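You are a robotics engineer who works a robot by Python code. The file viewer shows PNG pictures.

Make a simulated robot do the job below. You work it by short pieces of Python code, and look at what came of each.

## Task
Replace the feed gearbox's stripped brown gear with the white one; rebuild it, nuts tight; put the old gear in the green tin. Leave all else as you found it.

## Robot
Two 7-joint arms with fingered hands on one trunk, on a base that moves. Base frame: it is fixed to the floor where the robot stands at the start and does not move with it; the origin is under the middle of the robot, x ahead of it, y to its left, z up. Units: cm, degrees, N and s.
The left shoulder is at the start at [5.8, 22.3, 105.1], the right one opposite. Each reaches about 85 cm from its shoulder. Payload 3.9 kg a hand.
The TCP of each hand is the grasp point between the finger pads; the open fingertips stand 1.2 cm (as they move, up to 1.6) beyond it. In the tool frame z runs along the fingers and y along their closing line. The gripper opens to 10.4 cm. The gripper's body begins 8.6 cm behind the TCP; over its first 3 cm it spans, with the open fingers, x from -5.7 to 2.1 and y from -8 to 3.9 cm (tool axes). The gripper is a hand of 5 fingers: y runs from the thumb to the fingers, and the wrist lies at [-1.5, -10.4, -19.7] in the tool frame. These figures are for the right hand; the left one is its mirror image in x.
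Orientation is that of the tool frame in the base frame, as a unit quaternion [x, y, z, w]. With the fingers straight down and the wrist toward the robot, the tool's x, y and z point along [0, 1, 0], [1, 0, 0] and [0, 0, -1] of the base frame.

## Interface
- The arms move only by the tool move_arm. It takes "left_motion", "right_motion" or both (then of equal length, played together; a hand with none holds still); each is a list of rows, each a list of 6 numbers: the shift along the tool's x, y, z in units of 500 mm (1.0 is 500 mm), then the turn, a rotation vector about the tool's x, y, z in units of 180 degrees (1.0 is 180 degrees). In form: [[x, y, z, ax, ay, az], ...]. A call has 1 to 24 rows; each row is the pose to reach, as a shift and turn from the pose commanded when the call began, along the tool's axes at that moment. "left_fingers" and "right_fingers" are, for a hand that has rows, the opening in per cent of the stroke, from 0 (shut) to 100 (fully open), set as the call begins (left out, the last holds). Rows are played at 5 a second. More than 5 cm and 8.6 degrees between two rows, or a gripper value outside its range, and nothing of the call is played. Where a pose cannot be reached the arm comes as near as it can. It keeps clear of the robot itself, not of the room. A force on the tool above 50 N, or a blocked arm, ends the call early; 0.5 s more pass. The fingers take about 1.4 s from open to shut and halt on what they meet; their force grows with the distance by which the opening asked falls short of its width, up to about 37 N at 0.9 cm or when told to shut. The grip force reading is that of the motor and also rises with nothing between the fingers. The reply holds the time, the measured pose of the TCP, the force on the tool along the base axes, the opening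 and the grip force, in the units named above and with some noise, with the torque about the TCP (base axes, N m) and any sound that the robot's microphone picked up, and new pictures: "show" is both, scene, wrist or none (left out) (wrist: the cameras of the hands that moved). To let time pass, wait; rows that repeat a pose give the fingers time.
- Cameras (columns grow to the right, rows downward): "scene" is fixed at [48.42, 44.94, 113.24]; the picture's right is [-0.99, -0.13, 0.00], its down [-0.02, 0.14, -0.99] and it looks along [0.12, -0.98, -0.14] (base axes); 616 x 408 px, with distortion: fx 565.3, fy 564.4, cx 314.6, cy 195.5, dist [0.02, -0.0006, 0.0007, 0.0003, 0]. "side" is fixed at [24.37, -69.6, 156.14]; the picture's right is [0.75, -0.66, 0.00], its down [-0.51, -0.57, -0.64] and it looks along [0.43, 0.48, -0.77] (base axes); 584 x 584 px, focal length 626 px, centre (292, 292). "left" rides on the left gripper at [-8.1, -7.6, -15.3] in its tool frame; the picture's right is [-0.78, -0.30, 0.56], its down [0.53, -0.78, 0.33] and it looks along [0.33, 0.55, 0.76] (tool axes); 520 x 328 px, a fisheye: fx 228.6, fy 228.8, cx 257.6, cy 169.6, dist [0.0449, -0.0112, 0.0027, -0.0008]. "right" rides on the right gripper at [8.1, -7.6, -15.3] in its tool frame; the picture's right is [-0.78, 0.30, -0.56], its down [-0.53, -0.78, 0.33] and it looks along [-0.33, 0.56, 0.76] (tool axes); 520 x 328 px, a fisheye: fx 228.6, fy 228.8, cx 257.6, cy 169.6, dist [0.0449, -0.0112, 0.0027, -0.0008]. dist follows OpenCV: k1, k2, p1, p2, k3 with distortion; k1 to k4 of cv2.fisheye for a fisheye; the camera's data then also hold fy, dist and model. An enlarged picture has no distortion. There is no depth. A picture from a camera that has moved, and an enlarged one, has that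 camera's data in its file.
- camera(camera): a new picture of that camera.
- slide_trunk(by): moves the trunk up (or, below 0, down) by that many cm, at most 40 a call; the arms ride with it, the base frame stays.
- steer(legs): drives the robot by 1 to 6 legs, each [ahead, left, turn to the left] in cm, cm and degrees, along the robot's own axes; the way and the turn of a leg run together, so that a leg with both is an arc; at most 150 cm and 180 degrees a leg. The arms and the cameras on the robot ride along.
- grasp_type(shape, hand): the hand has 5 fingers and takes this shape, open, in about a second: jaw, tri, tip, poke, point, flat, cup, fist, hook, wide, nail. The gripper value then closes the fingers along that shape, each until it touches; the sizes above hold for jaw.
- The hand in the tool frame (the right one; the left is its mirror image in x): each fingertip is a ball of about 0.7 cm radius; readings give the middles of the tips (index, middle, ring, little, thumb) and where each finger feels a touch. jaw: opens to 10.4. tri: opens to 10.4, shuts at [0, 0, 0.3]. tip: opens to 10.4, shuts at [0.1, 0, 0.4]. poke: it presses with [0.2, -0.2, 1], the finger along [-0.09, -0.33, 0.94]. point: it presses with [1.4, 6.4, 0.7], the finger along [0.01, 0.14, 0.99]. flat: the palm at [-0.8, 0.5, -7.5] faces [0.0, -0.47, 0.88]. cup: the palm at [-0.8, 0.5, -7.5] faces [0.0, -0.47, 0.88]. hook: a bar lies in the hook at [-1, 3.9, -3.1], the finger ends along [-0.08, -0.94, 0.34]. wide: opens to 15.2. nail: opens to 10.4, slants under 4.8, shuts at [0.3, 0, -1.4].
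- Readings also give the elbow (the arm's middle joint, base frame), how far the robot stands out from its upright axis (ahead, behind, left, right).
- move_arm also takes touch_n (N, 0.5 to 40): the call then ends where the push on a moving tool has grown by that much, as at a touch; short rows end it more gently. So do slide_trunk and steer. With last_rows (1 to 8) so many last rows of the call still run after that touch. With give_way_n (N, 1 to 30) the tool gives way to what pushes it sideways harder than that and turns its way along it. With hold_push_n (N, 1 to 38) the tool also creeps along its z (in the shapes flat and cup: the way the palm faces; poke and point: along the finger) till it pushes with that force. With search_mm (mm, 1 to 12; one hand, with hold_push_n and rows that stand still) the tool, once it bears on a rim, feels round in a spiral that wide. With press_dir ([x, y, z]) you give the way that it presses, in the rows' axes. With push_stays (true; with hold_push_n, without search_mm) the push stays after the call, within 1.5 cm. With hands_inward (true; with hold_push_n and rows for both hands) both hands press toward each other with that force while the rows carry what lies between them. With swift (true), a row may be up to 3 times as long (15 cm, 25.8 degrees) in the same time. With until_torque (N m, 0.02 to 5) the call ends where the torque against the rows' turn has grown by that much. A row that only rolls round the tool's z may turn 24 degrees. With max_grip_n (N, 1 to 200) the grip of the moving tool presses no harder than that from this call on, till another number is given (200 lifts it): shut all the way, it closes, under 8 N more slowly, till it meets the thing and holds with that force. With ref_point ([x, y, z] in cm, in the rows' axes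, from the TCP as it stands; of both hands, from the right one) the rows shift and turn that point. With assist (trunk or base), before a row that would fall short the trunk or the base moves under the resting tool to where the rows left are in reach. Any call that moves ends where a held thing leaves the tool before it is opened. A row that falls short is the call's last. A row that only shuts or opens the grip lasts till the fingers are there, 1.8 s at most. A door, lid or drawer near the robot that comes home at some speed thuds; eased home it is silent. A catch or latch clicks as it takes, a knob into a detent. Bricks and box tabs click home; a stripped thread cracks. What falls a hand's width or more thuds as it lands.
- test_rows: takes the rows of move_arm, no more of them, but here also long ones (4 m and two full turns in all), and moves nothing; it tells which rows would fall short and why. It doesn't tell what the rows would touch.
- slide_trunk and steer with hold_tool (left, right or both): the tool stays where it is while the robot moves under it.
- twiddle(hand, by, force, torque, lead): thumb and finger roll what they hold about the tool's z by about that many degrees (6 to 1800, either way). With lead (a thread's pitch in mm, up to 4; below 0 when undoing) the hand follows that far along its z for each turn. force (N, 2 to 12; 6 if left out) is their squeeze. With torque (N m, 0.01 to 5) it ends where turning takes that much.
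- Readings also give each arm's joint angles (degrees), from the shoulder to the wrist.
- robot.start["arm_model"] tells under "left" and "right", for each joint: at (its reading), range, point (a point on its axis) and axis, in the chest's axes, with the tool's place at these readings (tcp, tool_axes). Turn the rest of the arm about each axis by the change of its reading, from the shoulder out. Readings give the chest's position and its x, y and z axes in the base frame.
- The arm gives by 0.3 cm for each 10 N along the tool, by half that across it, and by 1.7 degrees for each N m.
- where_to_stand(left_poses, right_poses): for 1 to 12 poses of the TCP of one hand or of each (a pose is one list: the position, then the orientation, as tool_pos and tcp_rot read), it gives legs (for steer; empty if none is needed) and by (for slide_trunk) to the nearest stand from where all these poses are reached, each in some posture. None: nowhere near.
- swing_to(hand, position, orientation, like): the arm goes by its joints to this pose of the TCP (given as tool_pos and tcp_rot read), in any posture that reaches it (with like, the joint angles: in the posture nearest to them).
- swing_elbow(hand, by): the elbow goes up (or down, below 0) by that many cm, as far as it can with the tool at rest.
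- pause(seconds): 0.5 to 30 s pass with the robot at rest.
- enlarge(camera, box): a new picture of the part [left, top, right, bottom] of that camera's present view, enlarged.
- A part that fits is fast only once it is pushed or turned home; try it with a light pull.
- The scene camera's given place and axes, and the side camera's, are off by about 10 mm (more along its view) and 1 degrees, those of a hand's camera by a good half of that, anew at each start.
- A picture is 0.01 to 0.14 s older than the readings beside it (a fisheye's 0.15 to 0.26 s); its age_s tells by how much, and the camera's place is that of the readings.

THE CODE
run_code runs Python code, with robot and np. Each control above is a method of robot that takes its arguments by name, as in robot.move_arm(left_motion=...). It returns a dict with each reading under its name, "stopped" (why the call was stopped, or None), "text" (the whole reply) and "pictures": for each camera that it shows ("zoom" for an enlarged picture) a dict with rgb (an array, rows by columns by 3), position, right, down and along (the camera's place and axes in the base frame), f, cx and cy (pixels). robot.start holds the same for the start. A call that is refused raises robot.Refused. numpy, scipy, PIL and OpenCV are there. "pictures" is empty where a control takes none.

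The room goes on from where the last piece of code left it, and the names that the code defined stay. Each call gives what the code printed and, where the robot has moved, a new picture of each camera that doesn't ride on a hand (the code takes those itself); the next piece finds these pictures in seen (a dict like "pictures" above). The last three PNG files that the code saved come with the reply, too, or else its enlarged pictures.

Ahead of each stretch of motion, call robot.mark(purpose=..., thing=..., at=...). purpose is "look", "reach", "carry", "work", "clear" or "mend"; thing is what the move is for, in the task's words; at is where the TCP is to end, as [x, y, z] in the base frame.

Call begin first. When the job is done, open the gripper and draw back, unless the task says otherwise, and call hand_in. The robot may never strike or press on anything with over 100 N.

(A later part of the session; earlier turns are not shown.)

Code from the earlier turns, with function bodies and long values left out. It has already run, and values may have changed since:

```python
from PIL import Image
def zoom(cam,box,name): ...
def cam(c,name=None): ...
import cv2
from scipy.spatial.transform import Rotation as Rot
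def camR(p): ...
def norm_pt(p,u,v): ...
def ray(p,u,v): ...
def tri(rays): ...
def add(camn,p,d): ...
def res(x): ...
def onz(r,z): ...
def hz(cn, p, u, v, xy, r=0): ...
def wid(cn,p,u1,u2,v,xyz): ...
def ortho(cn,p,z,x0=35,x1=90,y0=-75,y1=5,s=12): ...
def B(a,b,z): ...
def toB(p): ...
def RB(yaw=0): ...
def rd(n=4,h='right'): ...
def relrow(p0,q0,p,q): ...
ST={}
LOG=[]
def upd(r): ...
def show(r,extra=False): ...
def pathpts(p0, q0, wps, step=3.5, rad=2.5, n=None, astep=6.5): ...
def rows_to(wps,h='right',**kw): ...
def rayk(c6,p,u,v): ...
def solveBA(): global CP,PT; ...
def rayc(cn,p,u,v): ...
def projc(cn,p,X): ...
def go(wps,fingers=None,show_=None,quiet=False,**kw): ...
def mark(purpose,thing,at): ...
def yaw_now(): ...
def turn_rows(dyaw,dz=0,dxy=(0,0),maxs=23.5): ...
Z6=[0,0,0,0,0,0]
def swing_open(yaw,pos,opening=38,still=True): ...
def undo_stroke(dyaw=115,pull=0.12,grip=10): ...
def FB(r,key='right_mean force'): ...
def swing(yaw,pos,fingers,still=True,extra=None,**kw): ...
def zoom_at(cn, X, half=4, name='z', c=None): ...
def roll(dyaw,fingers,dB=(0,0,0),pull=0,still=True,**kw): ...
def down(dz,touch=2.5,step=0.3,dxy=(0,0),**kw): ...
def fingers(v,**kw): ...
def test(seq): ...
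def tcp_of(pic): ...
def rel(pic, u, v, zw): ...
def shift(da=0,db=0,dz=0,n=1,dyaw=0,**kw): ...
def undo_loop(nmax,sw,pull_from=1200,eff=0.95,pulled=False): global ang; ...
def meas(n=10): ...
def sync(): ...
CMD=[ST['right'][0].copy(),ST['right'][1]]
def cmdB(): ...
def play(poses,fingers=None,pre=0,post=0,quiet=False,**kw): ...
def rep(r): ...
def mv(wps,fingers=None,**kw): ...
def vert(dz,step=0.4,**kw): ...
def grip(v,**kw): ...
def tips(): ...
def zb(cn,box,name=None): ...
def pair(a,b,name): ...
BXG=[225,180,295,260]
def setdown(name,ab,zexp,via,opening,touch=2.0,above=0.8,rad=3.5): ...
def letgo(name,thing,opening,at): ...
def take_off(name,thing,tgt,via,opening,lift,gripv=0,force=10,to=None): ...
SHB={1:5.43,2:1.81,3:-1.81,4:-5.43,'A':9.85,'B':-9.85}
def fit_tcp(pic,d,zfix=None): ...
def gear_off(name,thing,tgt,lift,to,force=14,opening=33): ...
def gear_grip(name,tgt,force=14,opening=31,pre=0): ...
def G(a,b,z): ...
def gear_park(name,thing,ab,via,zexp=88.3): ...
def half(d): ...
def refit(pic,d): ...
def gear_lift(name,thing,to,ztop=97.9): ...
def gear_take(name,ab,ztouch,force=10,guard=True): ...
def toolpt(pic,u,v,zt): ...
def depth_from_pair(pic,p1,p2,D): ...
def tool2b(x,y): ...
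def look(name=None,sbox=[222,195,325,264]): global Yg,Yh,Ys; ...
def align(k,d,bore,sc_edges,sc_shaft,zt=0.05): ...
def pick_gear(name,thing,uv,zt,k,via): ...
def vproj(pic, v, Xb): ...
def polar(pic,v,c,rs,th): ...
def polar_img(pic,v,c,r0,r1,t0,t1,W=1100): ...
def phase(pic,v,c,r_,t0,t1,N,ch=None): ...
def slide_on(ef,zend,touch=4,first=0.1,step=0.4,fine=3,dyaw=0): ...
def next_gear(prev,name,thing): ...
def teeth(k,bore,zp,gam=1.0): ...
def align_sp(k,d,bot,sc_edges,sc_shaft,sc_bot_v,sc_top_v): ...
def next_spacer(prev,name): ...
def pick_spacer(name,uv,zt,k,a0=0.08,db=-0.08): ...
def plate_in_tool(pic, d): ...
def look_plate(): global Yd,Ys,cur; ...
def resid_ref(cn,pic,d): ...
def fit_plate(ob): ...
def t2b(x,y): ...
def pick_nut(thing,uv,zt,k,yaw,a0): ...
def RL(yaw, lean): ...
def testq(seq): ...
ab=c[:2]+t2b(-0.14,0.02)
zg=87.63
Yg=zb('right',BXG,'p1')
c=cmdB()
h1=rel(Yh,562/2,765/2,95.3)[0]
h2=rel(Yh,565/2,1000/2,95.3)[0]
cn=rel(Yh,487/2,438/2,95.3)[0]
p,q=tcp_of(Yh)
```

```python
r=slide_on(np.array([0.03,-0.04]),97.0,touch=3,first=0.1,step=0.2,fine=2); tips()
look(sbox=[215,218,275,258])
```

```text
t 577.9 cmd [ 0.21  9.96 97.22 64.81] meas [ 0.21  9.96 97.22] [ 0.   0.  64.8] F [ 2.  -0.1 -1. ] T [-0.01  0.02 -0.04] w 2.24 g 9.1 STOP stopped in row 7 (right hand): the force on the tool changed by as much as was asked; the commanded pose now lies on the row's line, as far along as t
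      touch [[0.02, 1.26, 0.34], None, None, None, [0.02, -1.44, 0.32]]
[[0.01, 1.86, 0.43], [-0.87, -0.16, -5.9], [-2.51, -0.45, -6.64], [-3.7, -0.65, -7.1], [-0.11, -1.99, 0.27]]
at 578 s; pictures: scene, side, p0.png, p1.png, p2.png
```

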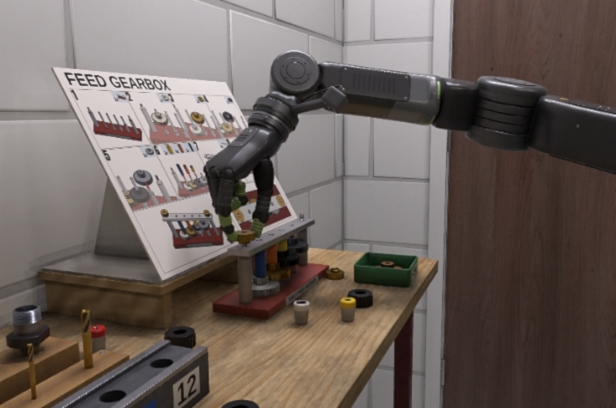

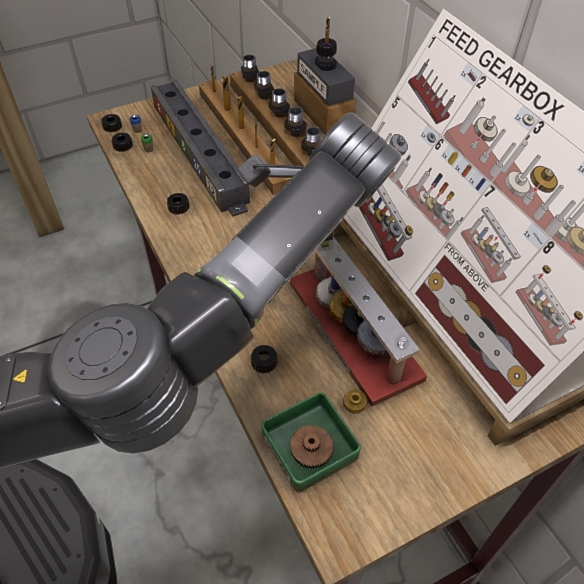

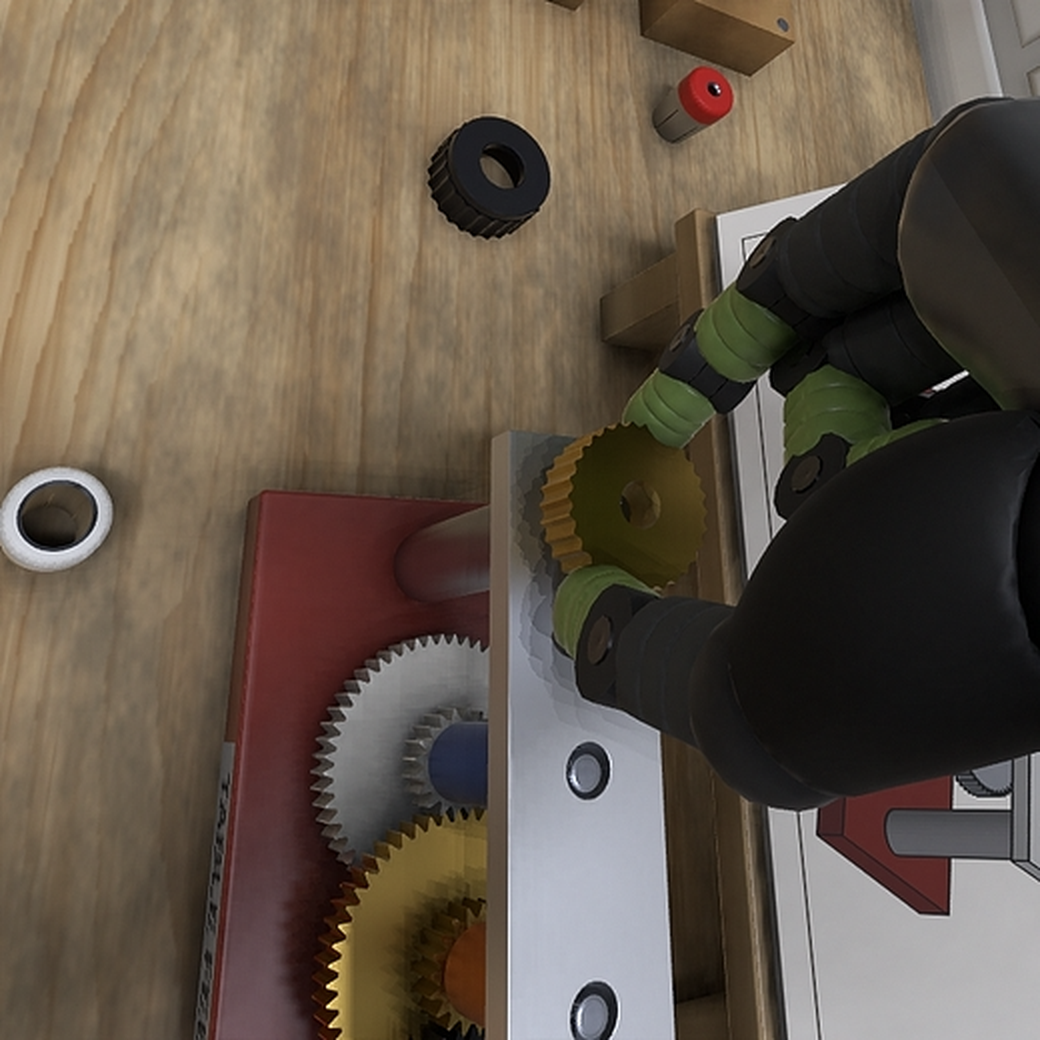

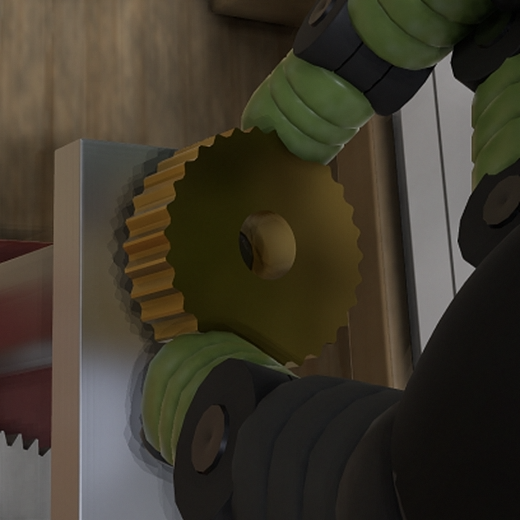

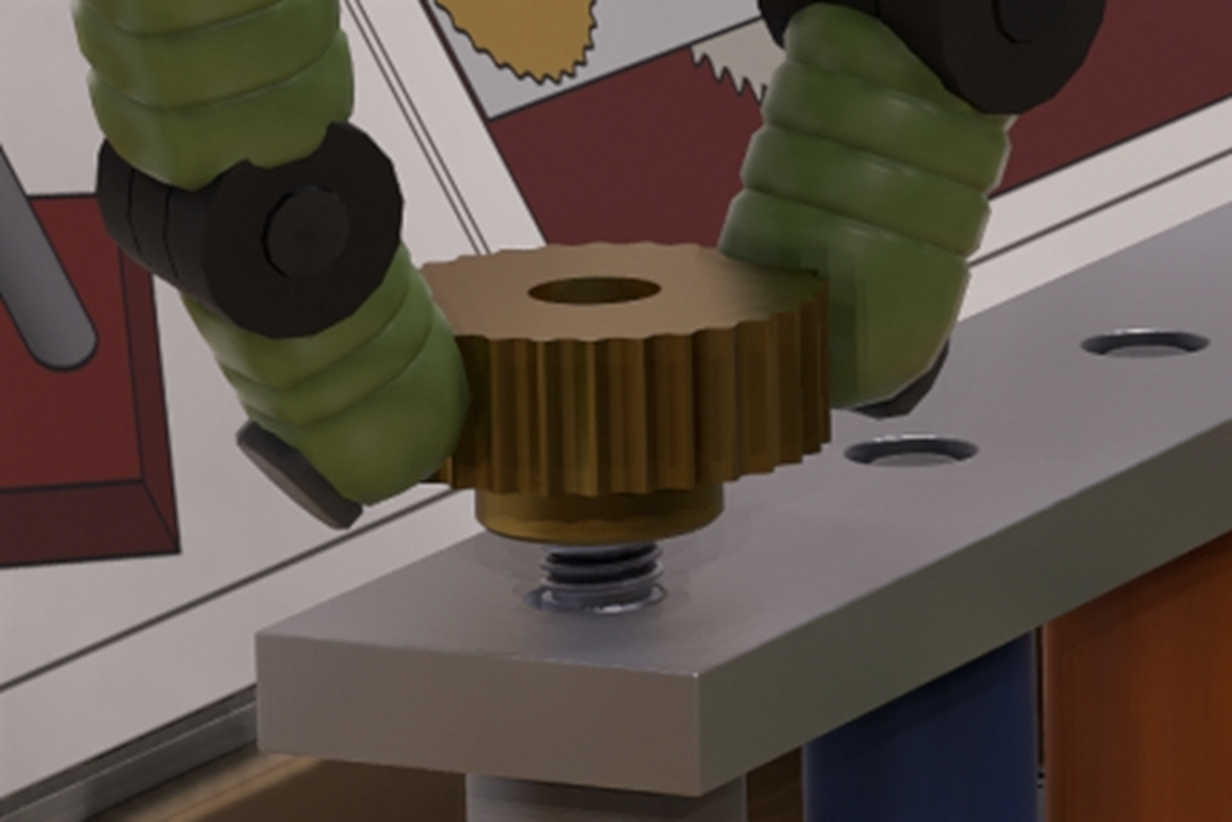

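```python
mark('work','nut',B(0.21,9.92,96.7))
def sync(): CMD[:]=[ST['right'][0].copy(),ST['right'][1]]
SBA=[215,218,275,258]
r=roll(-85,None,still=False,hold_push_n=2.5); sync(); rep(r); tips()
S1=zb('scene',SBA); Image.fromarray(S1['rgb']).resize((1232,822),Image.LANCZOS).save('p2.png')
Yg=zb('right',BXG,'p1')
```

```text
t 579.5 cmd [  0.1    9.88  97.1  -20.09] meas [ 0.1   9.88 97.1 ] [ -0.2   0.  -20.1] F [ 2.  -2.5  0.5] T [-0.04 -0.06  0.06] w 2.44 g 9.4 
      touch [[0.05, 1.49, 0.38], None, None, None, [0.07, -1.46, 0.19]]
[[0.03, 1.87, 0.49], [-0.87, -0.16, -5.9], [-2.51, -0.45, -6.64], [-3.7, -0.65, -7.1], [-0.02, -1.89, 0.14]]
at 579 s; pictures: scene, side, p2.png, p1.png
```

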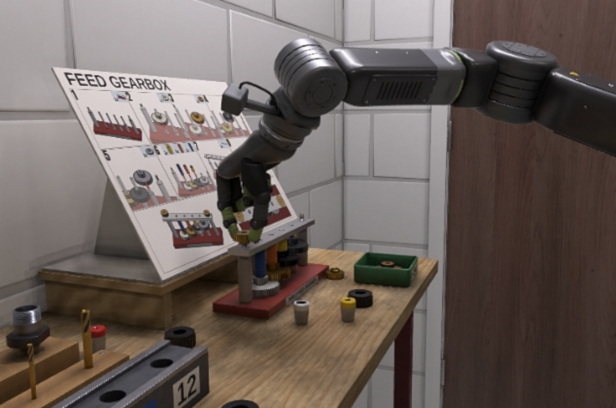

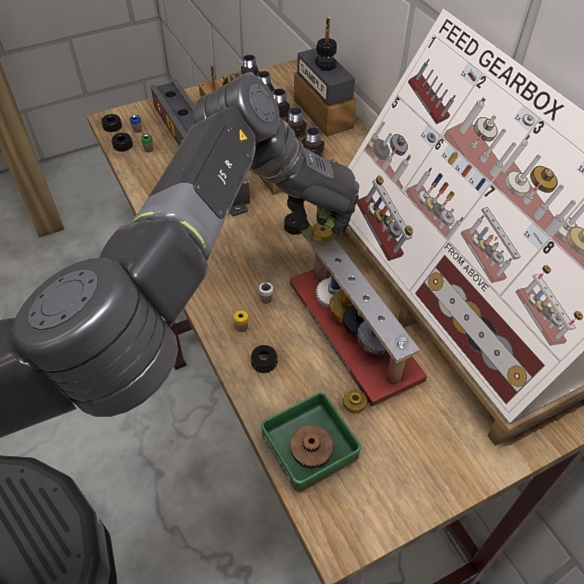

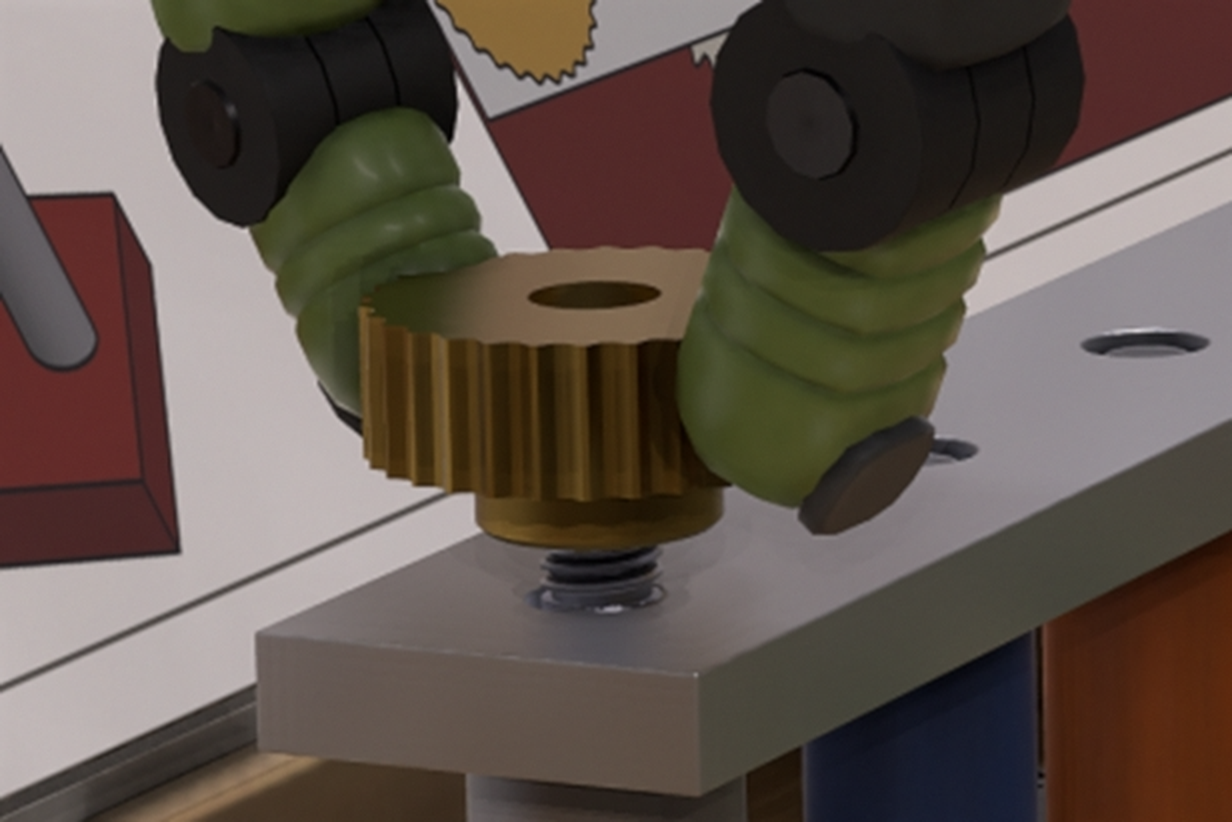

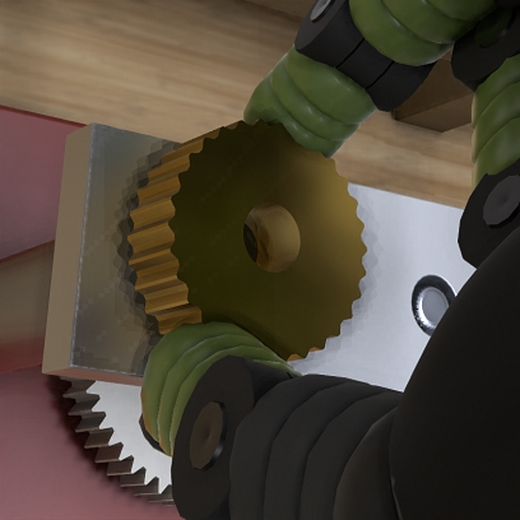

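```python
print([l for l in ST['r']['text'].split('\n') if 'allow' in l or 'right_joint' in l])
P=ST['right'][0]
for y in (70,80,90,100,110):
    print(y); test([(P,yy) for yy in np.linspace(-20,y,7)[1:]])
for y in (-30,-40,-50):
    print(y); test([(P,y)])
```

```text
['right_joint angles: [-53.7, 147.6, 66.0, 71.8, 78.4, -76.2, 73.2]', "right joints allow a turn about the tool's z of: [0.0, -90.0]"]
70
every row is in reach
80
right hand would fall short: row 6 (row 6: joint 1, 2 at its end (1 is at the shoulder); short by 0.1 cm and 6.0 degrees; another posture of the arm reaches the last pose; with assist the robot looks for a place from which the rows are in reach)
90
right hand would fall short: row 6 (row 6: joint 1, 2 at its end (1 is at the shoulder); short by 0.2 cm and 15.0 degrees; the last pose is in reach with the trunk moved by -5.0 cm; with assist the robot looks for a place from which the rows are in reach)
100
right hand would fall short: row 5, 6 (row 5: joint 1, 2 at its end (1 is at the shoulder); short by 0.1 cm and 6.0 degrees; no clear posture reaches the last pose from here; it does with the base 10.0 cm ahead and 0.0 to the left; it does with the tool turned by [-2.0, -30.0, 0.0] degrees about the base axes; with assist the robot looks for a place from which the rows are in reach)
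110
right hand would fall short: row 5, 6 (row 5: joint 1, 2 at its end (1 is at the shoulder); short by 0.1 cm and 14.0 degrees; no clear posture reaches the last pose from here; it does with the base 10.0 cm ahead and 0.0 to the left; it does with the tool turned by [3.0, -30.0, 0.0] degrees about the base axes; with assist the robot looks for a place from which the rows are in reach)
-30
right hand would fall short: row 1 (row 1: joint 1, 2 at its end (1 is at the shoulder); short by 0.1 cm and 5.0 degrees; another posture of the arm reaches the last pose; with assist the robot looks for a place from which the rows are in reach)
-40
right hand would fall short: row 1 (row 1: joint 1, 2 at its end (1 is at the shoulder); short by 0.2 cm and 14.0 degrees; another posture of the arm reaches the last pose; with assist the robot looks for a place from which the rows are in reach)
-50
right hand would fall short: row 1 (row 1: joint 1, 2 at its end (1 is at the shoulder); short by 0.2 cm and 24.0 degrees; another posture of the arm reaches the last pose; with assist the robot looks for a place from which the rows are in reach)
at 579 s; pictures: scene, side
```

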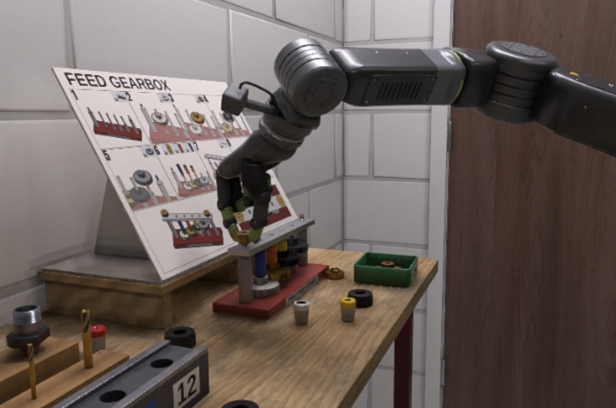

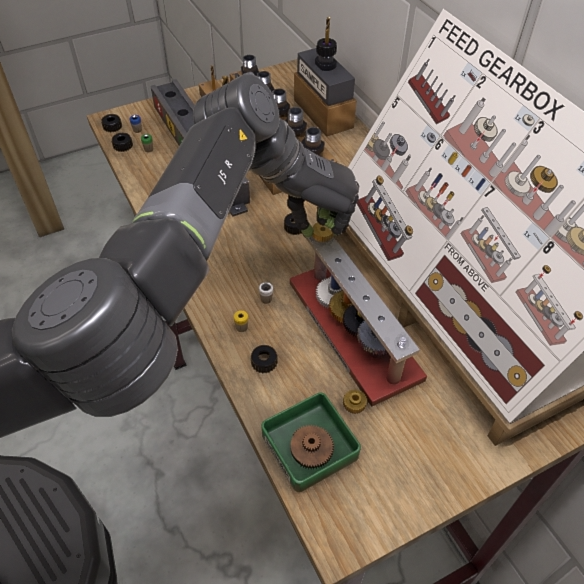

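```python
TPL=S1['rgb'][132:166,255:338].astype(np.float32)
def nutdrop(S,tpl=None,x0=255,y0=132):
    tpl=TPL if tpl is None else tpl
    im=S['rgb'].astype(np.float32)[y0-10:y0+tpl.shape[0]+70,x0-8:x0+tpl.shape[1]+8]
    m=cv2.matchTemplate(im,tpl,cv2.TM_CCOEFF_NORMED); j,i=np.unravel_index(m.argmax(),m.shape)
    s=0
    if 0<j<m.shape[0]-1: a_,b_,c_=m[j-1,i],m[j,i],m[j+1,i]; s=0.5*(a_-c_)/(a_-2*b_+c_)
    return round((j+s-10)/78.0,3),i-8,round(float(m.max()),2)
def brief(r,tag):
    p,q=ST['right']; print(tag,r['t'],toB(p).round(2),round(yaw_now(),1),'F',FB(r).round(1),'Tz',r['right_ft_torque'][2],'w',r['right_gripper_width'],'g',r['right_grasp_force'],r.get('heard',''),(r['stopped'] or '')[:120])
gapA=0.50; corr=np.array([0.08,0,0.05]); nA=1
def strokeA(tq=0.15,g=9):
    global corr,nA
    r=roll(65-yaw_now() if abs(yaw_now()+20)>2 else 85,38,dB=corr); brief(r,'open')
    e=np.array([0.25,9.95,95.3+1.5+gapA-0.13])-toB(ST['right'][0])
    r=roll(-85,0,dB=(0.04,-0.1,-0.03),max_grip_n=g,until_torque=tq); brief(r,'  turn'); nA+=1
    corr=np.array([-0.04,0.1,0])+np.clip(0.4*e,-0.08,0.08)
    return r
for k in range(4):
    r=strokeA(); S=zb('scene',SBA); d=nutdrop(S); gapA=0.50-d[0]; print('   drop',d,'gap',round(gapA,3))
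    if r['stopped']: break
sync(); Image.fromarray(S['rgb']).resize((1232,822),Image.LANCZOS).save('p2.png')
```

```text
open 582.1 [ 0.26 10.07 97.14] 65.1 F [ 0.1 -0.1  0. ] Tz 0.02 w 3.91 g 0.0  
  turn 584.7 [ 0.22  9.81 97.2 ] -20.2 F [2.7 1.7 0.6] Tz -0.01 w 2.49 g 9.0  
   drop (np.float64(0.029), np.int64(0), 0.99) gap 0.471
open 587.4 [ 0.18  9.94 96.86] 65.1 F [ 0.5 -0.2  0.8] Tz 0.01 w 4.04 g 0.1  
  turn 589.9 [ 0.3   9.87 97.1 ] -20.1 F [3.3 0.9 1.2] Tz 0.01 w 2.17 g 8.7  
   drop (np.float64(0.057), np.int64(0), 0.99) gap 0.443
open 592.7 [ 0.13  9.98 97.29] 65.1 F [ 0.4 -0.9 -0.4] Tz 0.02 w 3.88 g 0.1  
  turn 595.4 [ 0.2   9.82 97.11] -20.2 F [-1.6  1.4  0.7] Tz 0.03 w 2.35 g 9.0  
   drop (np.float64(0.084), np.int64(0), 0.99) gap 0.416
open 597.9 [ 0.13  9.9  97.04] 65.2 F [-0.3  0.4 -0.4] Tz -0.02 w 3.95 g 0.0  
  turn 600.5 [ 0.32  9.81 97.08] -20.0 F [-0.9 -0.8 -0.3] Tz 0.08 w 2.19 g 9.0  
   drop (np.float64(0.112), np.int64(0), 0.99) gap 0.388
at 600 s; pictures: scene, side, p2.png
```

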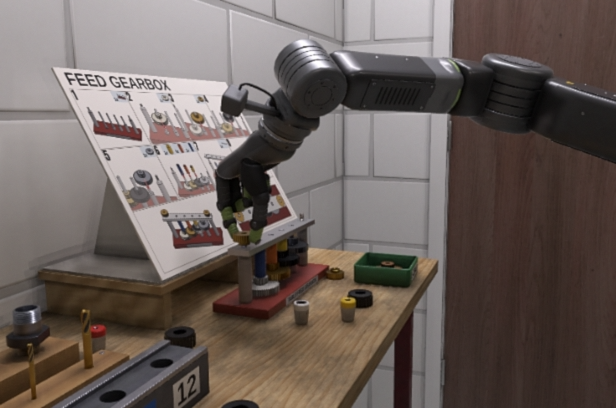

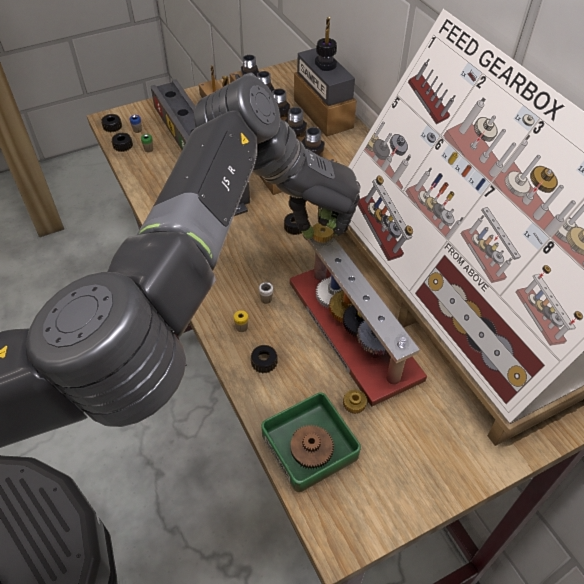

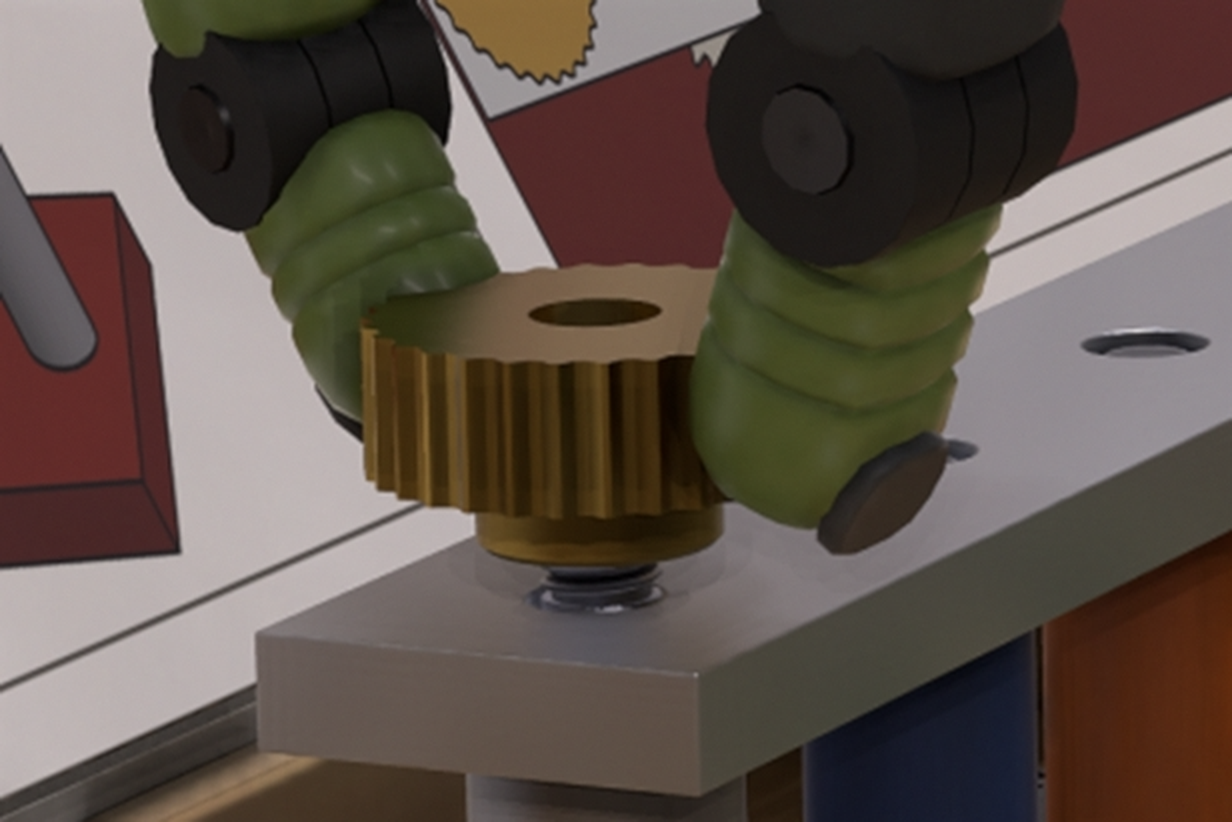

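```python
def strokeA(tq=0.16,g=9):
    global corr,nA
    r=roll(65-yaw_now() if abs(yaw_now()+20)>2 else 85,38,dB=corr); brief(r,'open')
    e=np.array([0.2,9.96,95.3+1.5+gapA-0.13])-toB(ST['right'][0])
    r=roll(-85,0,dB=(0.04,-0.1,-0.028),max_grip_n=g,until_torque=tq); brief(r,'  turn'); nA+=1
    corr=np.array([-0.04,0.1,0])+np.clip(0.25*e,-0.05,0.05)
    return r
for k in range(16):
    g0=gapA
    r=strokeA(); S=zb('scene',SBA); d=nutdrop(S); gapA=0.50-d[0]; print('   drop',d,'gap',round(gapA,3))
    if r['stopped'] or g0-gapA<0.018 or d[2]<0.85: break
sync(); Image.fromarray(S['rgb']).resize((1232,822),Image.LANCZOS).save('p2.png')
```

```text
open 603.4 [ 0.28  9.96 97.18] 65.2 F [-1.  -0.   0.3] Tz 0.0 w 3.86 g 0.1  
  turn 605.9 [ 0.35  9.85 97.03] -19.8 F [-1.  -0.4 -0.2] Tz 0.03 w 2.23 g 9.3  
   drop (np.float64(0.141), np.int64(0), 1.0) gap 0.359
open 608.5 [ 0.25 10.03 97.  ] 65.2 F [ 0.  -0.5  0.8] Tz -0.01 w 3.87 g 0.0  
  turn 611.1 [ 0.27  9.77 96.85] -20.2 F [-0.  -0.2  0.1] Tz 0.04 w 2.29 g 8.6  
   drop (np.float64(0.167), np.int64(0), 1.0) gap 0.333
open 613.9 [ 0.31  9.93 97.04] 65.2 F [0.6 0.4 0.4] Tz -0.05 w 3.77 g 0.1  
  turn 616.4 [ 0.33  9.78 97.02] -19.7 F [1.7 0.5 0.3] Tz 0.06 w 2.07 g 9.0  
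   drop (np.float64(0.194), np.int64(0), 0.99) gap 0.306
open 618.9 [ 0.28  9.93 96.81] 65.2 F [0.2 0.  0.3] Tz 0.03 w 4.08 g 0.1  
  turn 621.7 [ 0.24  9.84 96.78] -20.1 F [-0.6 -0.6 -0.4] Tz 0.03 w 2.37 g 9.6  
   drop (np.float64(0.223), np.int64(1), 0.99) gap 0.277
open 624.4 [ 0.26 10.04 96.87] 65.0 F [-0.4 -0.4  0.2] Tz 0.01 w 3.97 g 0.2  
  turn 626.9 [ 0.27 10.   96.83] -20.1 F [-0.2 -0.  -0.1] Tz 0.02 w 2.46 g 8.9  
   drop (np.float64(0.253), np.int64(0), 0.99) gap 0.247
open 629.7 [8.000e-02 9.880e+00 9.698e+01] 65.1 F [ 0.2  0.  -0.1] Tz 0.01 w 3.93 g 0.0  
  turn 632.2 [ 0.35  9.82 96.93] -20.1 F [-1.7 -0.2  0.5] Tz 0.01 w 2.22 g 9.1  
   drop (np.float64(0.279), np.int64(0), 0.99) gap 0.221
open 635.1 [ 0.14  9.88 96.97] 65.2 F [ 0.   0.2 -0.4] Tz 0.03 w 3.9 g 0.1  
  turn 637.8 [ 0.43  9.85 96.93] -20.0 F [-0.  -0.7 -0.2] Tz 0.01 w 2.0 g 8.6  
   drop (np.float64(0.306), np.int64(1), 1.0) gap 0.194
open 640.7 [ 0.28 10.   96.8 ] 65.2 F [-0.4  0.8 -0.2] Tz 0.01 w 3.86 g 0.2  
  turn 643.2 [ 0.3   9.88 96.82] -20.1 F [ 0.1 -1.5 -0.4] Tz 0.02 w 2.14 g 9.4  
   drop (np.float64(0.334), np.int64(1), 1.0) gap 0.166
open 646.6 [ 0.26  9.94 96.72] 65.1 F [-0.3  0.8 -0.1] Tz 0.01 w 3.89 g 0.1  
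  turn 649.1 [ 0.34  9.72 96.71] -20.1 F [-1.5 -1.8 -1. ] Tz 0.03 w 2.0 g 9.4  
   drop (np.float64(0.36), np.int64(1), 0.99) gap 0.14
open 652.0 [ 0.29 10.05 96.99] 65.1 F [0.2 0.5 0.1] Tz 0.0 w 4.03 g 0.1  
  turn 654.6 [ 0.29  9.76 96.72] -19.8 F [ 0.6 -1.4  0.8] Tz 0.06 w 2.19 g 8.3  
   drop (np.float64(0.386), np.int64(1), 0.99) gap 0.114
open 657.3 [ 0.35 10.04 96.61] 65.1 F [ 0.3  0.4 -0.2] Tz -0.02 w 3.81 g 0.0  
  turn 659.6 [ 0.32  9.68 96.62] -20.1 F [-0.5 -3.1  0.1] Tz 0.04 w 2.32 g 9.0  
   drop (np.float64(0.414), np.int64(1), 0.99) gap 0.086
open 663.2 [ 0.3   9.96 96.56] 65.2 F [ 0.4 -0.5 -0.1] Tz 0.01 w 3.86 g 0.1  
  turn 665.7 [ 0.23  9.88 96.79] -20.0 F [ 3.2  0.5 -0.7] Tz 0.04 w 2.49 g 9.6  
   drop (np.float64(0.441), np.int64(1), 0.99) gap 0.059
open 668.4 [5.000e-02 9.890e+00 9.679e+01] 65.3 F [ 0.4 -0.7  0. ] Tz 0.0 w 3.99 g 0.2  
  turn 670.9 [ 0.29  9.86 96.79] -20.1 F [2.3 2.  0.3] Tz 0.06 w 2.29 g 8.9  
   drop (np.float64(0.468), np.int64(1), 0.98) gap 0.032
open 673.5 [ 0.19 10.12 96.75] 65.4 F [0.6 0.1 0.8] Tz 0.01 w 3.92 g 0.2  
  turn 676.0 [ 0.21  9.53 96.74] -20.1 F [-1.7 -3.1  0.7] Tz 0.06 w 2.51 g 9.5  
   drop (np.float64(0.474), np.int64(1), 0.99) gap 0.026
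at 676 s; pictures: scene, side, p2.png
```

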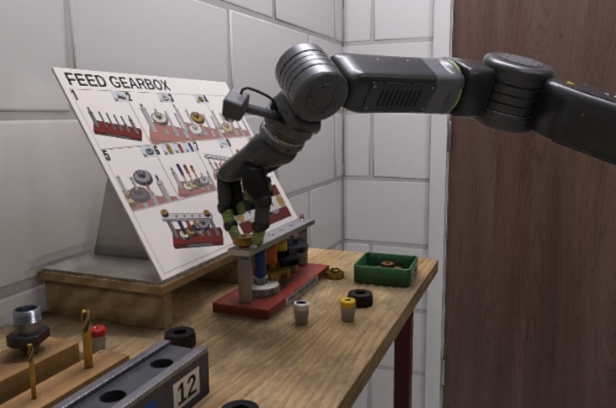

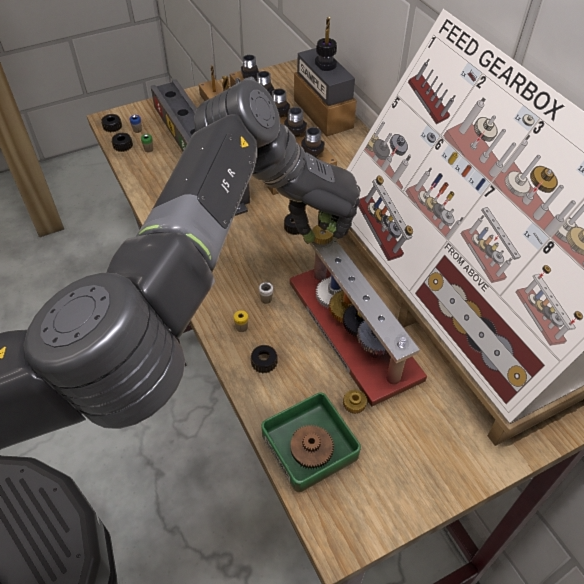

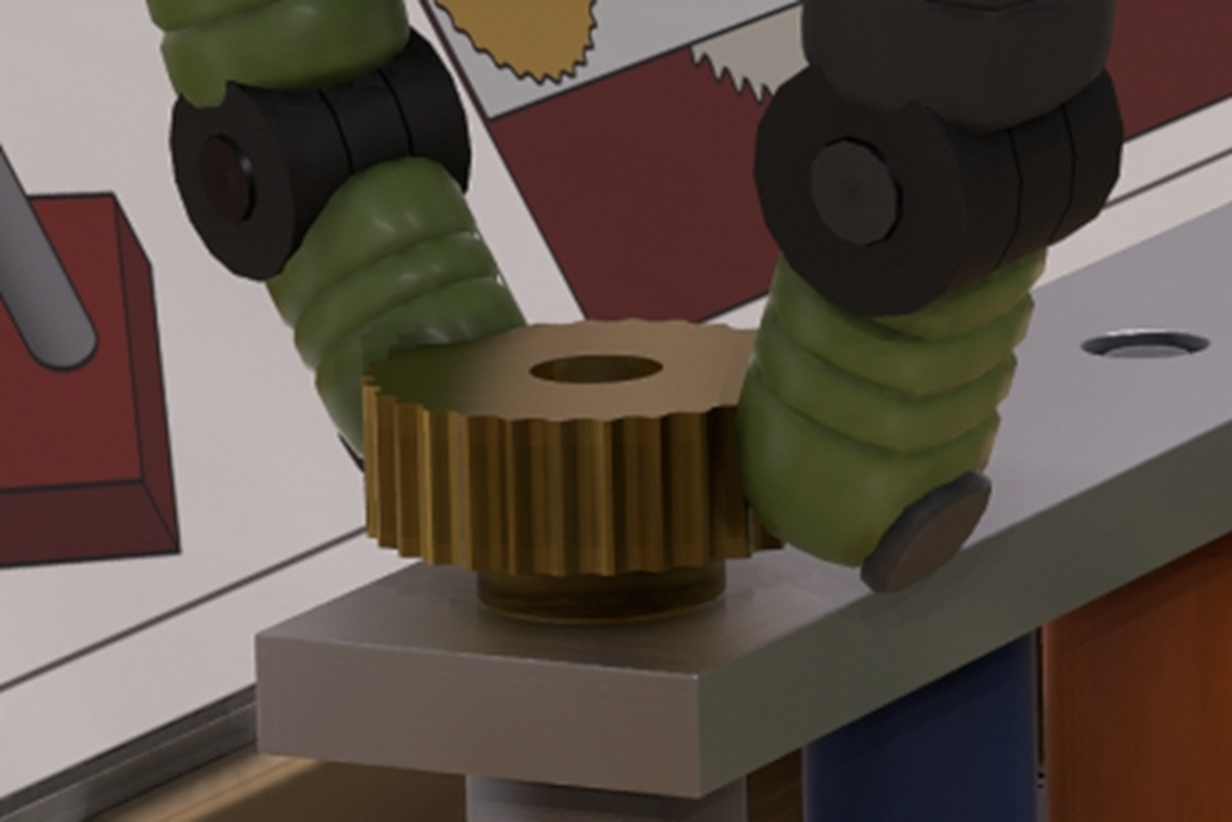

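```python
for i,l in enumerate(LOG[:41]):
    if 'right_tool_pos' not in l: continue
    p=toB(l['right_tool_pos'])
    y=np.degrees((Rot.from_quat(l['right_tcp_rot'])*RB().inv()).as_rotvec()).round(1)
    ex={k:v for k,v in l.items() if not k.startswith(('left','right','stopped')) and k not in ('text','t','pictures','trunk travel left (down, up)','robot x, y, heading','stands out','chest position','chest axes')}
    print(i,l['t'],p.round(2),y[2],l.get('right_shape'),'w',l['right_gripper_width'],'g',l['right_grasp_force'],'Tz',l['right_ft_torque'][2],ex,(l['stopped'] or '')[:100])
print(ST['r']['text'])
```

```text
0 0.0 [-30.63 -10.81 109.09] 14.0 jaw w 10.36 g 0.0 Tz 0.02 {'arm_model': {'left': {'at': [115.07, 11.15, -69.34, 106.4, -106.84, 110.65, -91.64], 'range': [[-66.0, 170.0], [-23.0, 147.0], [-147.0, 147.0], [2.0, 144.0], [-164.0, 164.0], [-115.0, 115.0], [-172.0, 172.0]], 'point': [[3.94, 15.55, 0.03], [3.94, 22.5, 0.01], [12.67, 24.4, 4.1], [33.08, 27.01, 14.43], [32.49, 17.82, 18.01], [27.61, -1.4, 23.45], [31.6, -1.41, 19.67]], 'axis': [[-0.0003, -1.0, 0.0018], [-0.4242, 0.0018, 0.9056], [-0.8885, -0.1938, -0.4158], [0.4586, -0.3478, -0.8177], [0.2376, 0.9347, -0.2643], [0.6868, 0.0308, 0.7262], [-0.7266, 0.0017, 0.6871]], 'slides': [False, False, False, False, False, False, False], 'tcp': [41.19, -2.94, 5.75], 'tool_axes': [[-0.0003, 1.0, -0.0027], [0.986, 0.0007, 0.1668], [0.1668, -0.0026, -0.986]]}, 'right': {'at': [53.11, 125.18, -12.04, 120.93, 119.39, -69.85, 19.71], 'range': [[-66.0, 170.0], [-23.0, 147.0], [-147.0, 147.0], [2.0, 144.0], [-164.0, 164.0], [-115.0, 115.0], [-172.0, 172.0]], 'point': [[3.93, -15.16, 0.08], [3.93, -22.11, 0.09], [-0.6, -30.14, 3.51], [-9.74, -49.1, 12.83], [-1.49, -47.55, 18.04], [16.14, -41.02, 26.38], [20.14, -41.03,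 22.6]], 'axis': [[-0.0003, -1.0, 0.0018], [-0.5999, -0.0013, -0.8001], [-0.4612, -0.8166, 0.3471], [-0.5142, 0.5648, 0.6454], [0.8573, 0.3174, 0.4053], [0.2314, -0.9409, 0.2473], [0.727, -0.0016, -0.6866]], 'slides': [False, False, False, False, False, False, False], 'tcp': [29.74, -39.57, 8.68], 'tool_axes': [[0.0002, 1.0, -0.0022], [0.9859, 0.0002, 0.1674], [0.1674, -0.0022, -0.9859]]}}} 
1 0.9 [-30.59 -10.81 109.07] 14.0 tip w 10.31 g 0.0 Tz 0.0 {} 
2 4.5 [ -0.67  -9.79 100.08] -0.7 tip w 4.55 g 0.0 Tz -0.01 {} 
3 6.2 [ 8.00e-02 -9.84e+00  9.67e+01] -0.4 tip w 4.55 g 0.2 Tz 0.01 {} 
4 73.2 [-0.   -9.75 96.88] 40.0 tip w 3.78 g 0.0 Tz 0.0 {'fingers rolled': -400.0, 'strokes': 7} 
5 75.5 [ 4.000e-02 -9.670e+00  9.672e+01] -59.6 tip w 3.91 g 0.1 Tz -0.03 {} 
6 78.6 [ 0.15 -9.78 96.83] 55.2 tip w 2.46 g 10.2 Tz -0.02 {} 
7 82.0 [-7.000e-02 -9.900e+00  9.702e+01] -60.3 tip w 3.89 g 0.3 Tz 0.01 {} 
8 85.0 [ 0.1  -9.69 97.1 ] 55.4 tip w 2.15 g 9.6 Tz -0.02 {} 
9 88.3 [ -0.41 -10.08  96.89] -60.1 tip w 4.04 g 0.1 Tz -0.01 {} 
10 91.2 [ 0.19 -9.8  97.08] 54.7 tip w 2.29 g 10.0 Tz 0.01 {} 
11 94.9 [-0.43 -9.48 97.17] -59.9 tip w 3.88 g 0.0 Tz 0.0 {} 
12 98.5 [-0.17 -9.99 97.25] 55.0 tip w 2.74 g 10.1 Tz -0.04 {} 
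13 101.7 [ 5.000e-02 -9.640e+00  9.705e+01] -59.9 tip w 4.15 g 0.1 Tz 0.0 {} 
14 104.8 [-0.4  -9.77 97.09] 55.0 tip w 2.48 g 9.9 Tz -0.01 {} 
15 108.6 [ 0.19 -9.99 97.04] -60.2 tip w 3.86 g 0.0 Tz 0.0 {} 
16 111.4 [-0.17 -9.5  97.17] 55.4 tip w 2.03 g 9.5 Tz -0.04 {} 
17 115.3 [  0.19 -10.16  96.96] -60.2 tip w 4.02 g 0.2 Tz -0.01 {} 
18 118.3 [ 4.000e-02 -9.770e+00  9.714e+01] 54.8 tip w 2.09 g 9.9 Tz -0.06 {} 
19 121.6 [-0.37 -9.67 97.1 ] -60.1 tip w 4.1 g 0.1 Tz 0.02 {} 
20 124.7 [-1.000e-02 -1.001e+01  9.718e+01] 55.0 tip w 2.43 g 9.9 Tz -0.02 {} 
21 128.5 [-0.23 -9.5  97.27] -59.8 tip w 3.95 g 0.1 Tz 0.02 {} 
22 131.8 [-0.14 -9.91 97.25] 55.0 tip w 2.44 g 10.3 Tz -0.04 {} 
23 134.8 [-0.13 -9.71 97.35] -60.1 tip w 3.92 g 0.1 Tz 0.01 {} 
24 137.9 [-0.1  -9.79 97.34] 55.2 tip w 2.34 g 9.0 Tz 0.0 {} 
25 139.6 [-0.19 -9.77 98.86] 55.0 tip w 2.31 g 8.2 Tz 0.0 {} 
26 143.9 [-15.97  14.41  88.55] 0.2 tip w 2.34 g 9.0 Tz -0.03 {} 
27 145.6 [-15.84  14.34  87.64] 0.2 tip w 2.35 g 8.9 Tz 0.0 {} stopped in row 5 (right hand): the force on the tool changed by as much as was asked; the commanded 
28 147.2 [-15.84  14.34  87.65] 0.2 tip w 4.37 g 0.1 Tz -0.04 {} 
29 150.1 [-0.28  9.78 96.61] -20.5 tip w 4.36 g 0.0 Tz -0.01 {} 
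30 150.8 [ 0.3   9.74 96.71] -20.5 tip w 3.95 g 0.1 Tz 0.01 {} 
31 153.1 [ 0.31  9.76 96.75] 64.9 tip w 2.25 g 16.2 Tz -0.03 {} 
32 156.4 [ 0.21  9.88 96.65] -20.2 tip w 3.88 g 0.1 Tz -0.02 {} 
33 159.7 [ 0.19  9.93 96.62] 64.8 tip w 2.24 g 9.0 Tz -0.04 {} 
34 162.4 [ 0.26  9.82 96.92] -20.3 tip w 3.94 g 0.1 Tz 0.0 {} 
35 164.9 [ 0.16  9.98 96.8 ] 64.9 tip w 2.43 g 9.8 Tz 0.0 {} 
36 168.1 [ 0.22  9.89 96.73] -20.1 tip w 4.17 g 0.0 Tz -0.01 {} 
37 171.3 [ 0.26  9.82 96.68] 64.8 tip w 2.55 g 4.2 Tz -0.06 {} 
38 174.1 [ 0.31  9.86 96.94] -20.3 tip w 3.92 g 0.0 Tz -0.03 {} 
39 176.6 [ 0.21 10.   96.77] 65.0 tip w 2.18 g 8.8 Tz -0.02 {} 
40 179.9 [ 0.14  9.86 96.82] -20.2 tip w 3.77 g 0.2 Tz -0.02 {} 
t: 676.0
left_tool_pos: [30.99, 20.21, 104.19]
left_tcp_rot: [0.707, 0.707, 0.0, -0.002]
left_force: [-0.9, 0.5, -0.3]
left_ft_torque: [0.02, -0.02, -0.01]
left_gripper_width: 10.36
left_grasp_force: 0.0
left_shape: jaw
left_fingertips: [[-0.56, 5.85, 0.32], [1.1, 5.89, 0.39], [2.77, 5.98, 0.02], [4.27, 5.74, -1.92], [0.0, -5.93, 0.2]]
left_joint angles: [133.8, 62.3, -67.5, 142.0, -75.4, 103.2, -98.9]
left_elbow: [19.77, 50.58, 114.04]
right_tool_pos: [67.57, -27.76, 96.74]
right_tcp_rot: [0.883, 0.469, 0.001, 0.006]
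right_force: [-2.4, -2.6, 0.7]
right_ft_torque: [0.04, 0.03, 0.06]
right_gripper_width: 2.51
right_grasp_force: 9.5
right_shape: tip
right_fingertips: [[0.16, 1.69, 0.33], [-0.82, -0.31, -5.74], [-2.46, -0.49, -6.48], [-3.66, -0.61, -7.0], [-0.33, -2.01, 0.33]]
right_touch: [[0.24, 1.29, 0.27], -, -, -, [-0.11, -1.52, 0.29]]
right_joint angles: [-55.2, 146.4, 69.7, 72.5, 75.3, -78.2, 73.0]
right_elbow: [32.11, -39.01, 115.38]
right joints allow a turn about the tool's z of: [0.0, -90.0]
trunk travel left (down, up): [-17.1, 22.1]
robot x, y, heading: [-0.08, -0.11, 0.2]
stands out: [71.9, 42.6, 57.3, 46.6]
chest position: [2.35, -0.04, 104.82]
chest axes: [[0.9839, -0.0004, -0.1785], [0.0005, 1.0, 0.0003], [0.1785, -0.0003, 0.9839]]
at 676 s; pictures: none, as the robot has not moved
```

```python
def slow_turn(deg,per,fingers=None,**kw):
    n=int(np.ceil(abs(deg)/per))
    rows=([Z6] if fingers is not None else [])+[[0,0,0,0,0,-deg*(i+1)/n/180] for i in range(n)]
    if fingers is not None: kw['right_fingers']=fingers
    return upd(robot.move_arm(right_motion=rows,**kw))
r=roll(60,38,dB=(-0.02,0.1,0)); brief(r,'open')
Sa=zb('scene',SBA); Ha=zb('right',BXG,'p0')
r=slow_turn(-54,3,fingers=0,max_grip_n=26,until_torque=0.4); sync(); rep(r); tips()
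Sb=zb('scene',SBA); print(nutdrop(Sa),nutdrop(Sb)); Hb=zb('right',BXG,'p1')
Image.fromarray(np.vstack([Sa['rgb'],Sb['rgb']])).resize((924,1233),Image.LANCZOS).save('p2.png')
```

```text
open 678.3 [ 0.21  9.83 96.62] 40.1 F [-0.1  0.3  0.1] Tz -0.02 w 3.97 g 0.0  
t 683.9 cmd [ 0.6  10.27 96.51 -0.9 ] meas [ 0.6  10.27 96.51] [ 0.1 -0.7 -0.9] F [ 4.5  2.2 -1.2] T [-0.03 -0.03 -0.01] w 1.79 g 26.2 STOP stopped in row 16 (right hand): the held thing left the tool; the commanded pose is now the measured one
[[0.35, -0.28, -0.17], [-0.91, -0.11, -5.92], [-2.48, -0.4, -6.49], [-3.66, -0.64, -7.05], [1.14, 1.09, -0.85]]
(np.float64(0.464), np.int64(1), 0.99) (np.float64(0.653), np.int64(-6), 0.36)
at 684 s; pictures: scene, side, p0.png, p1.png, p2.png
```

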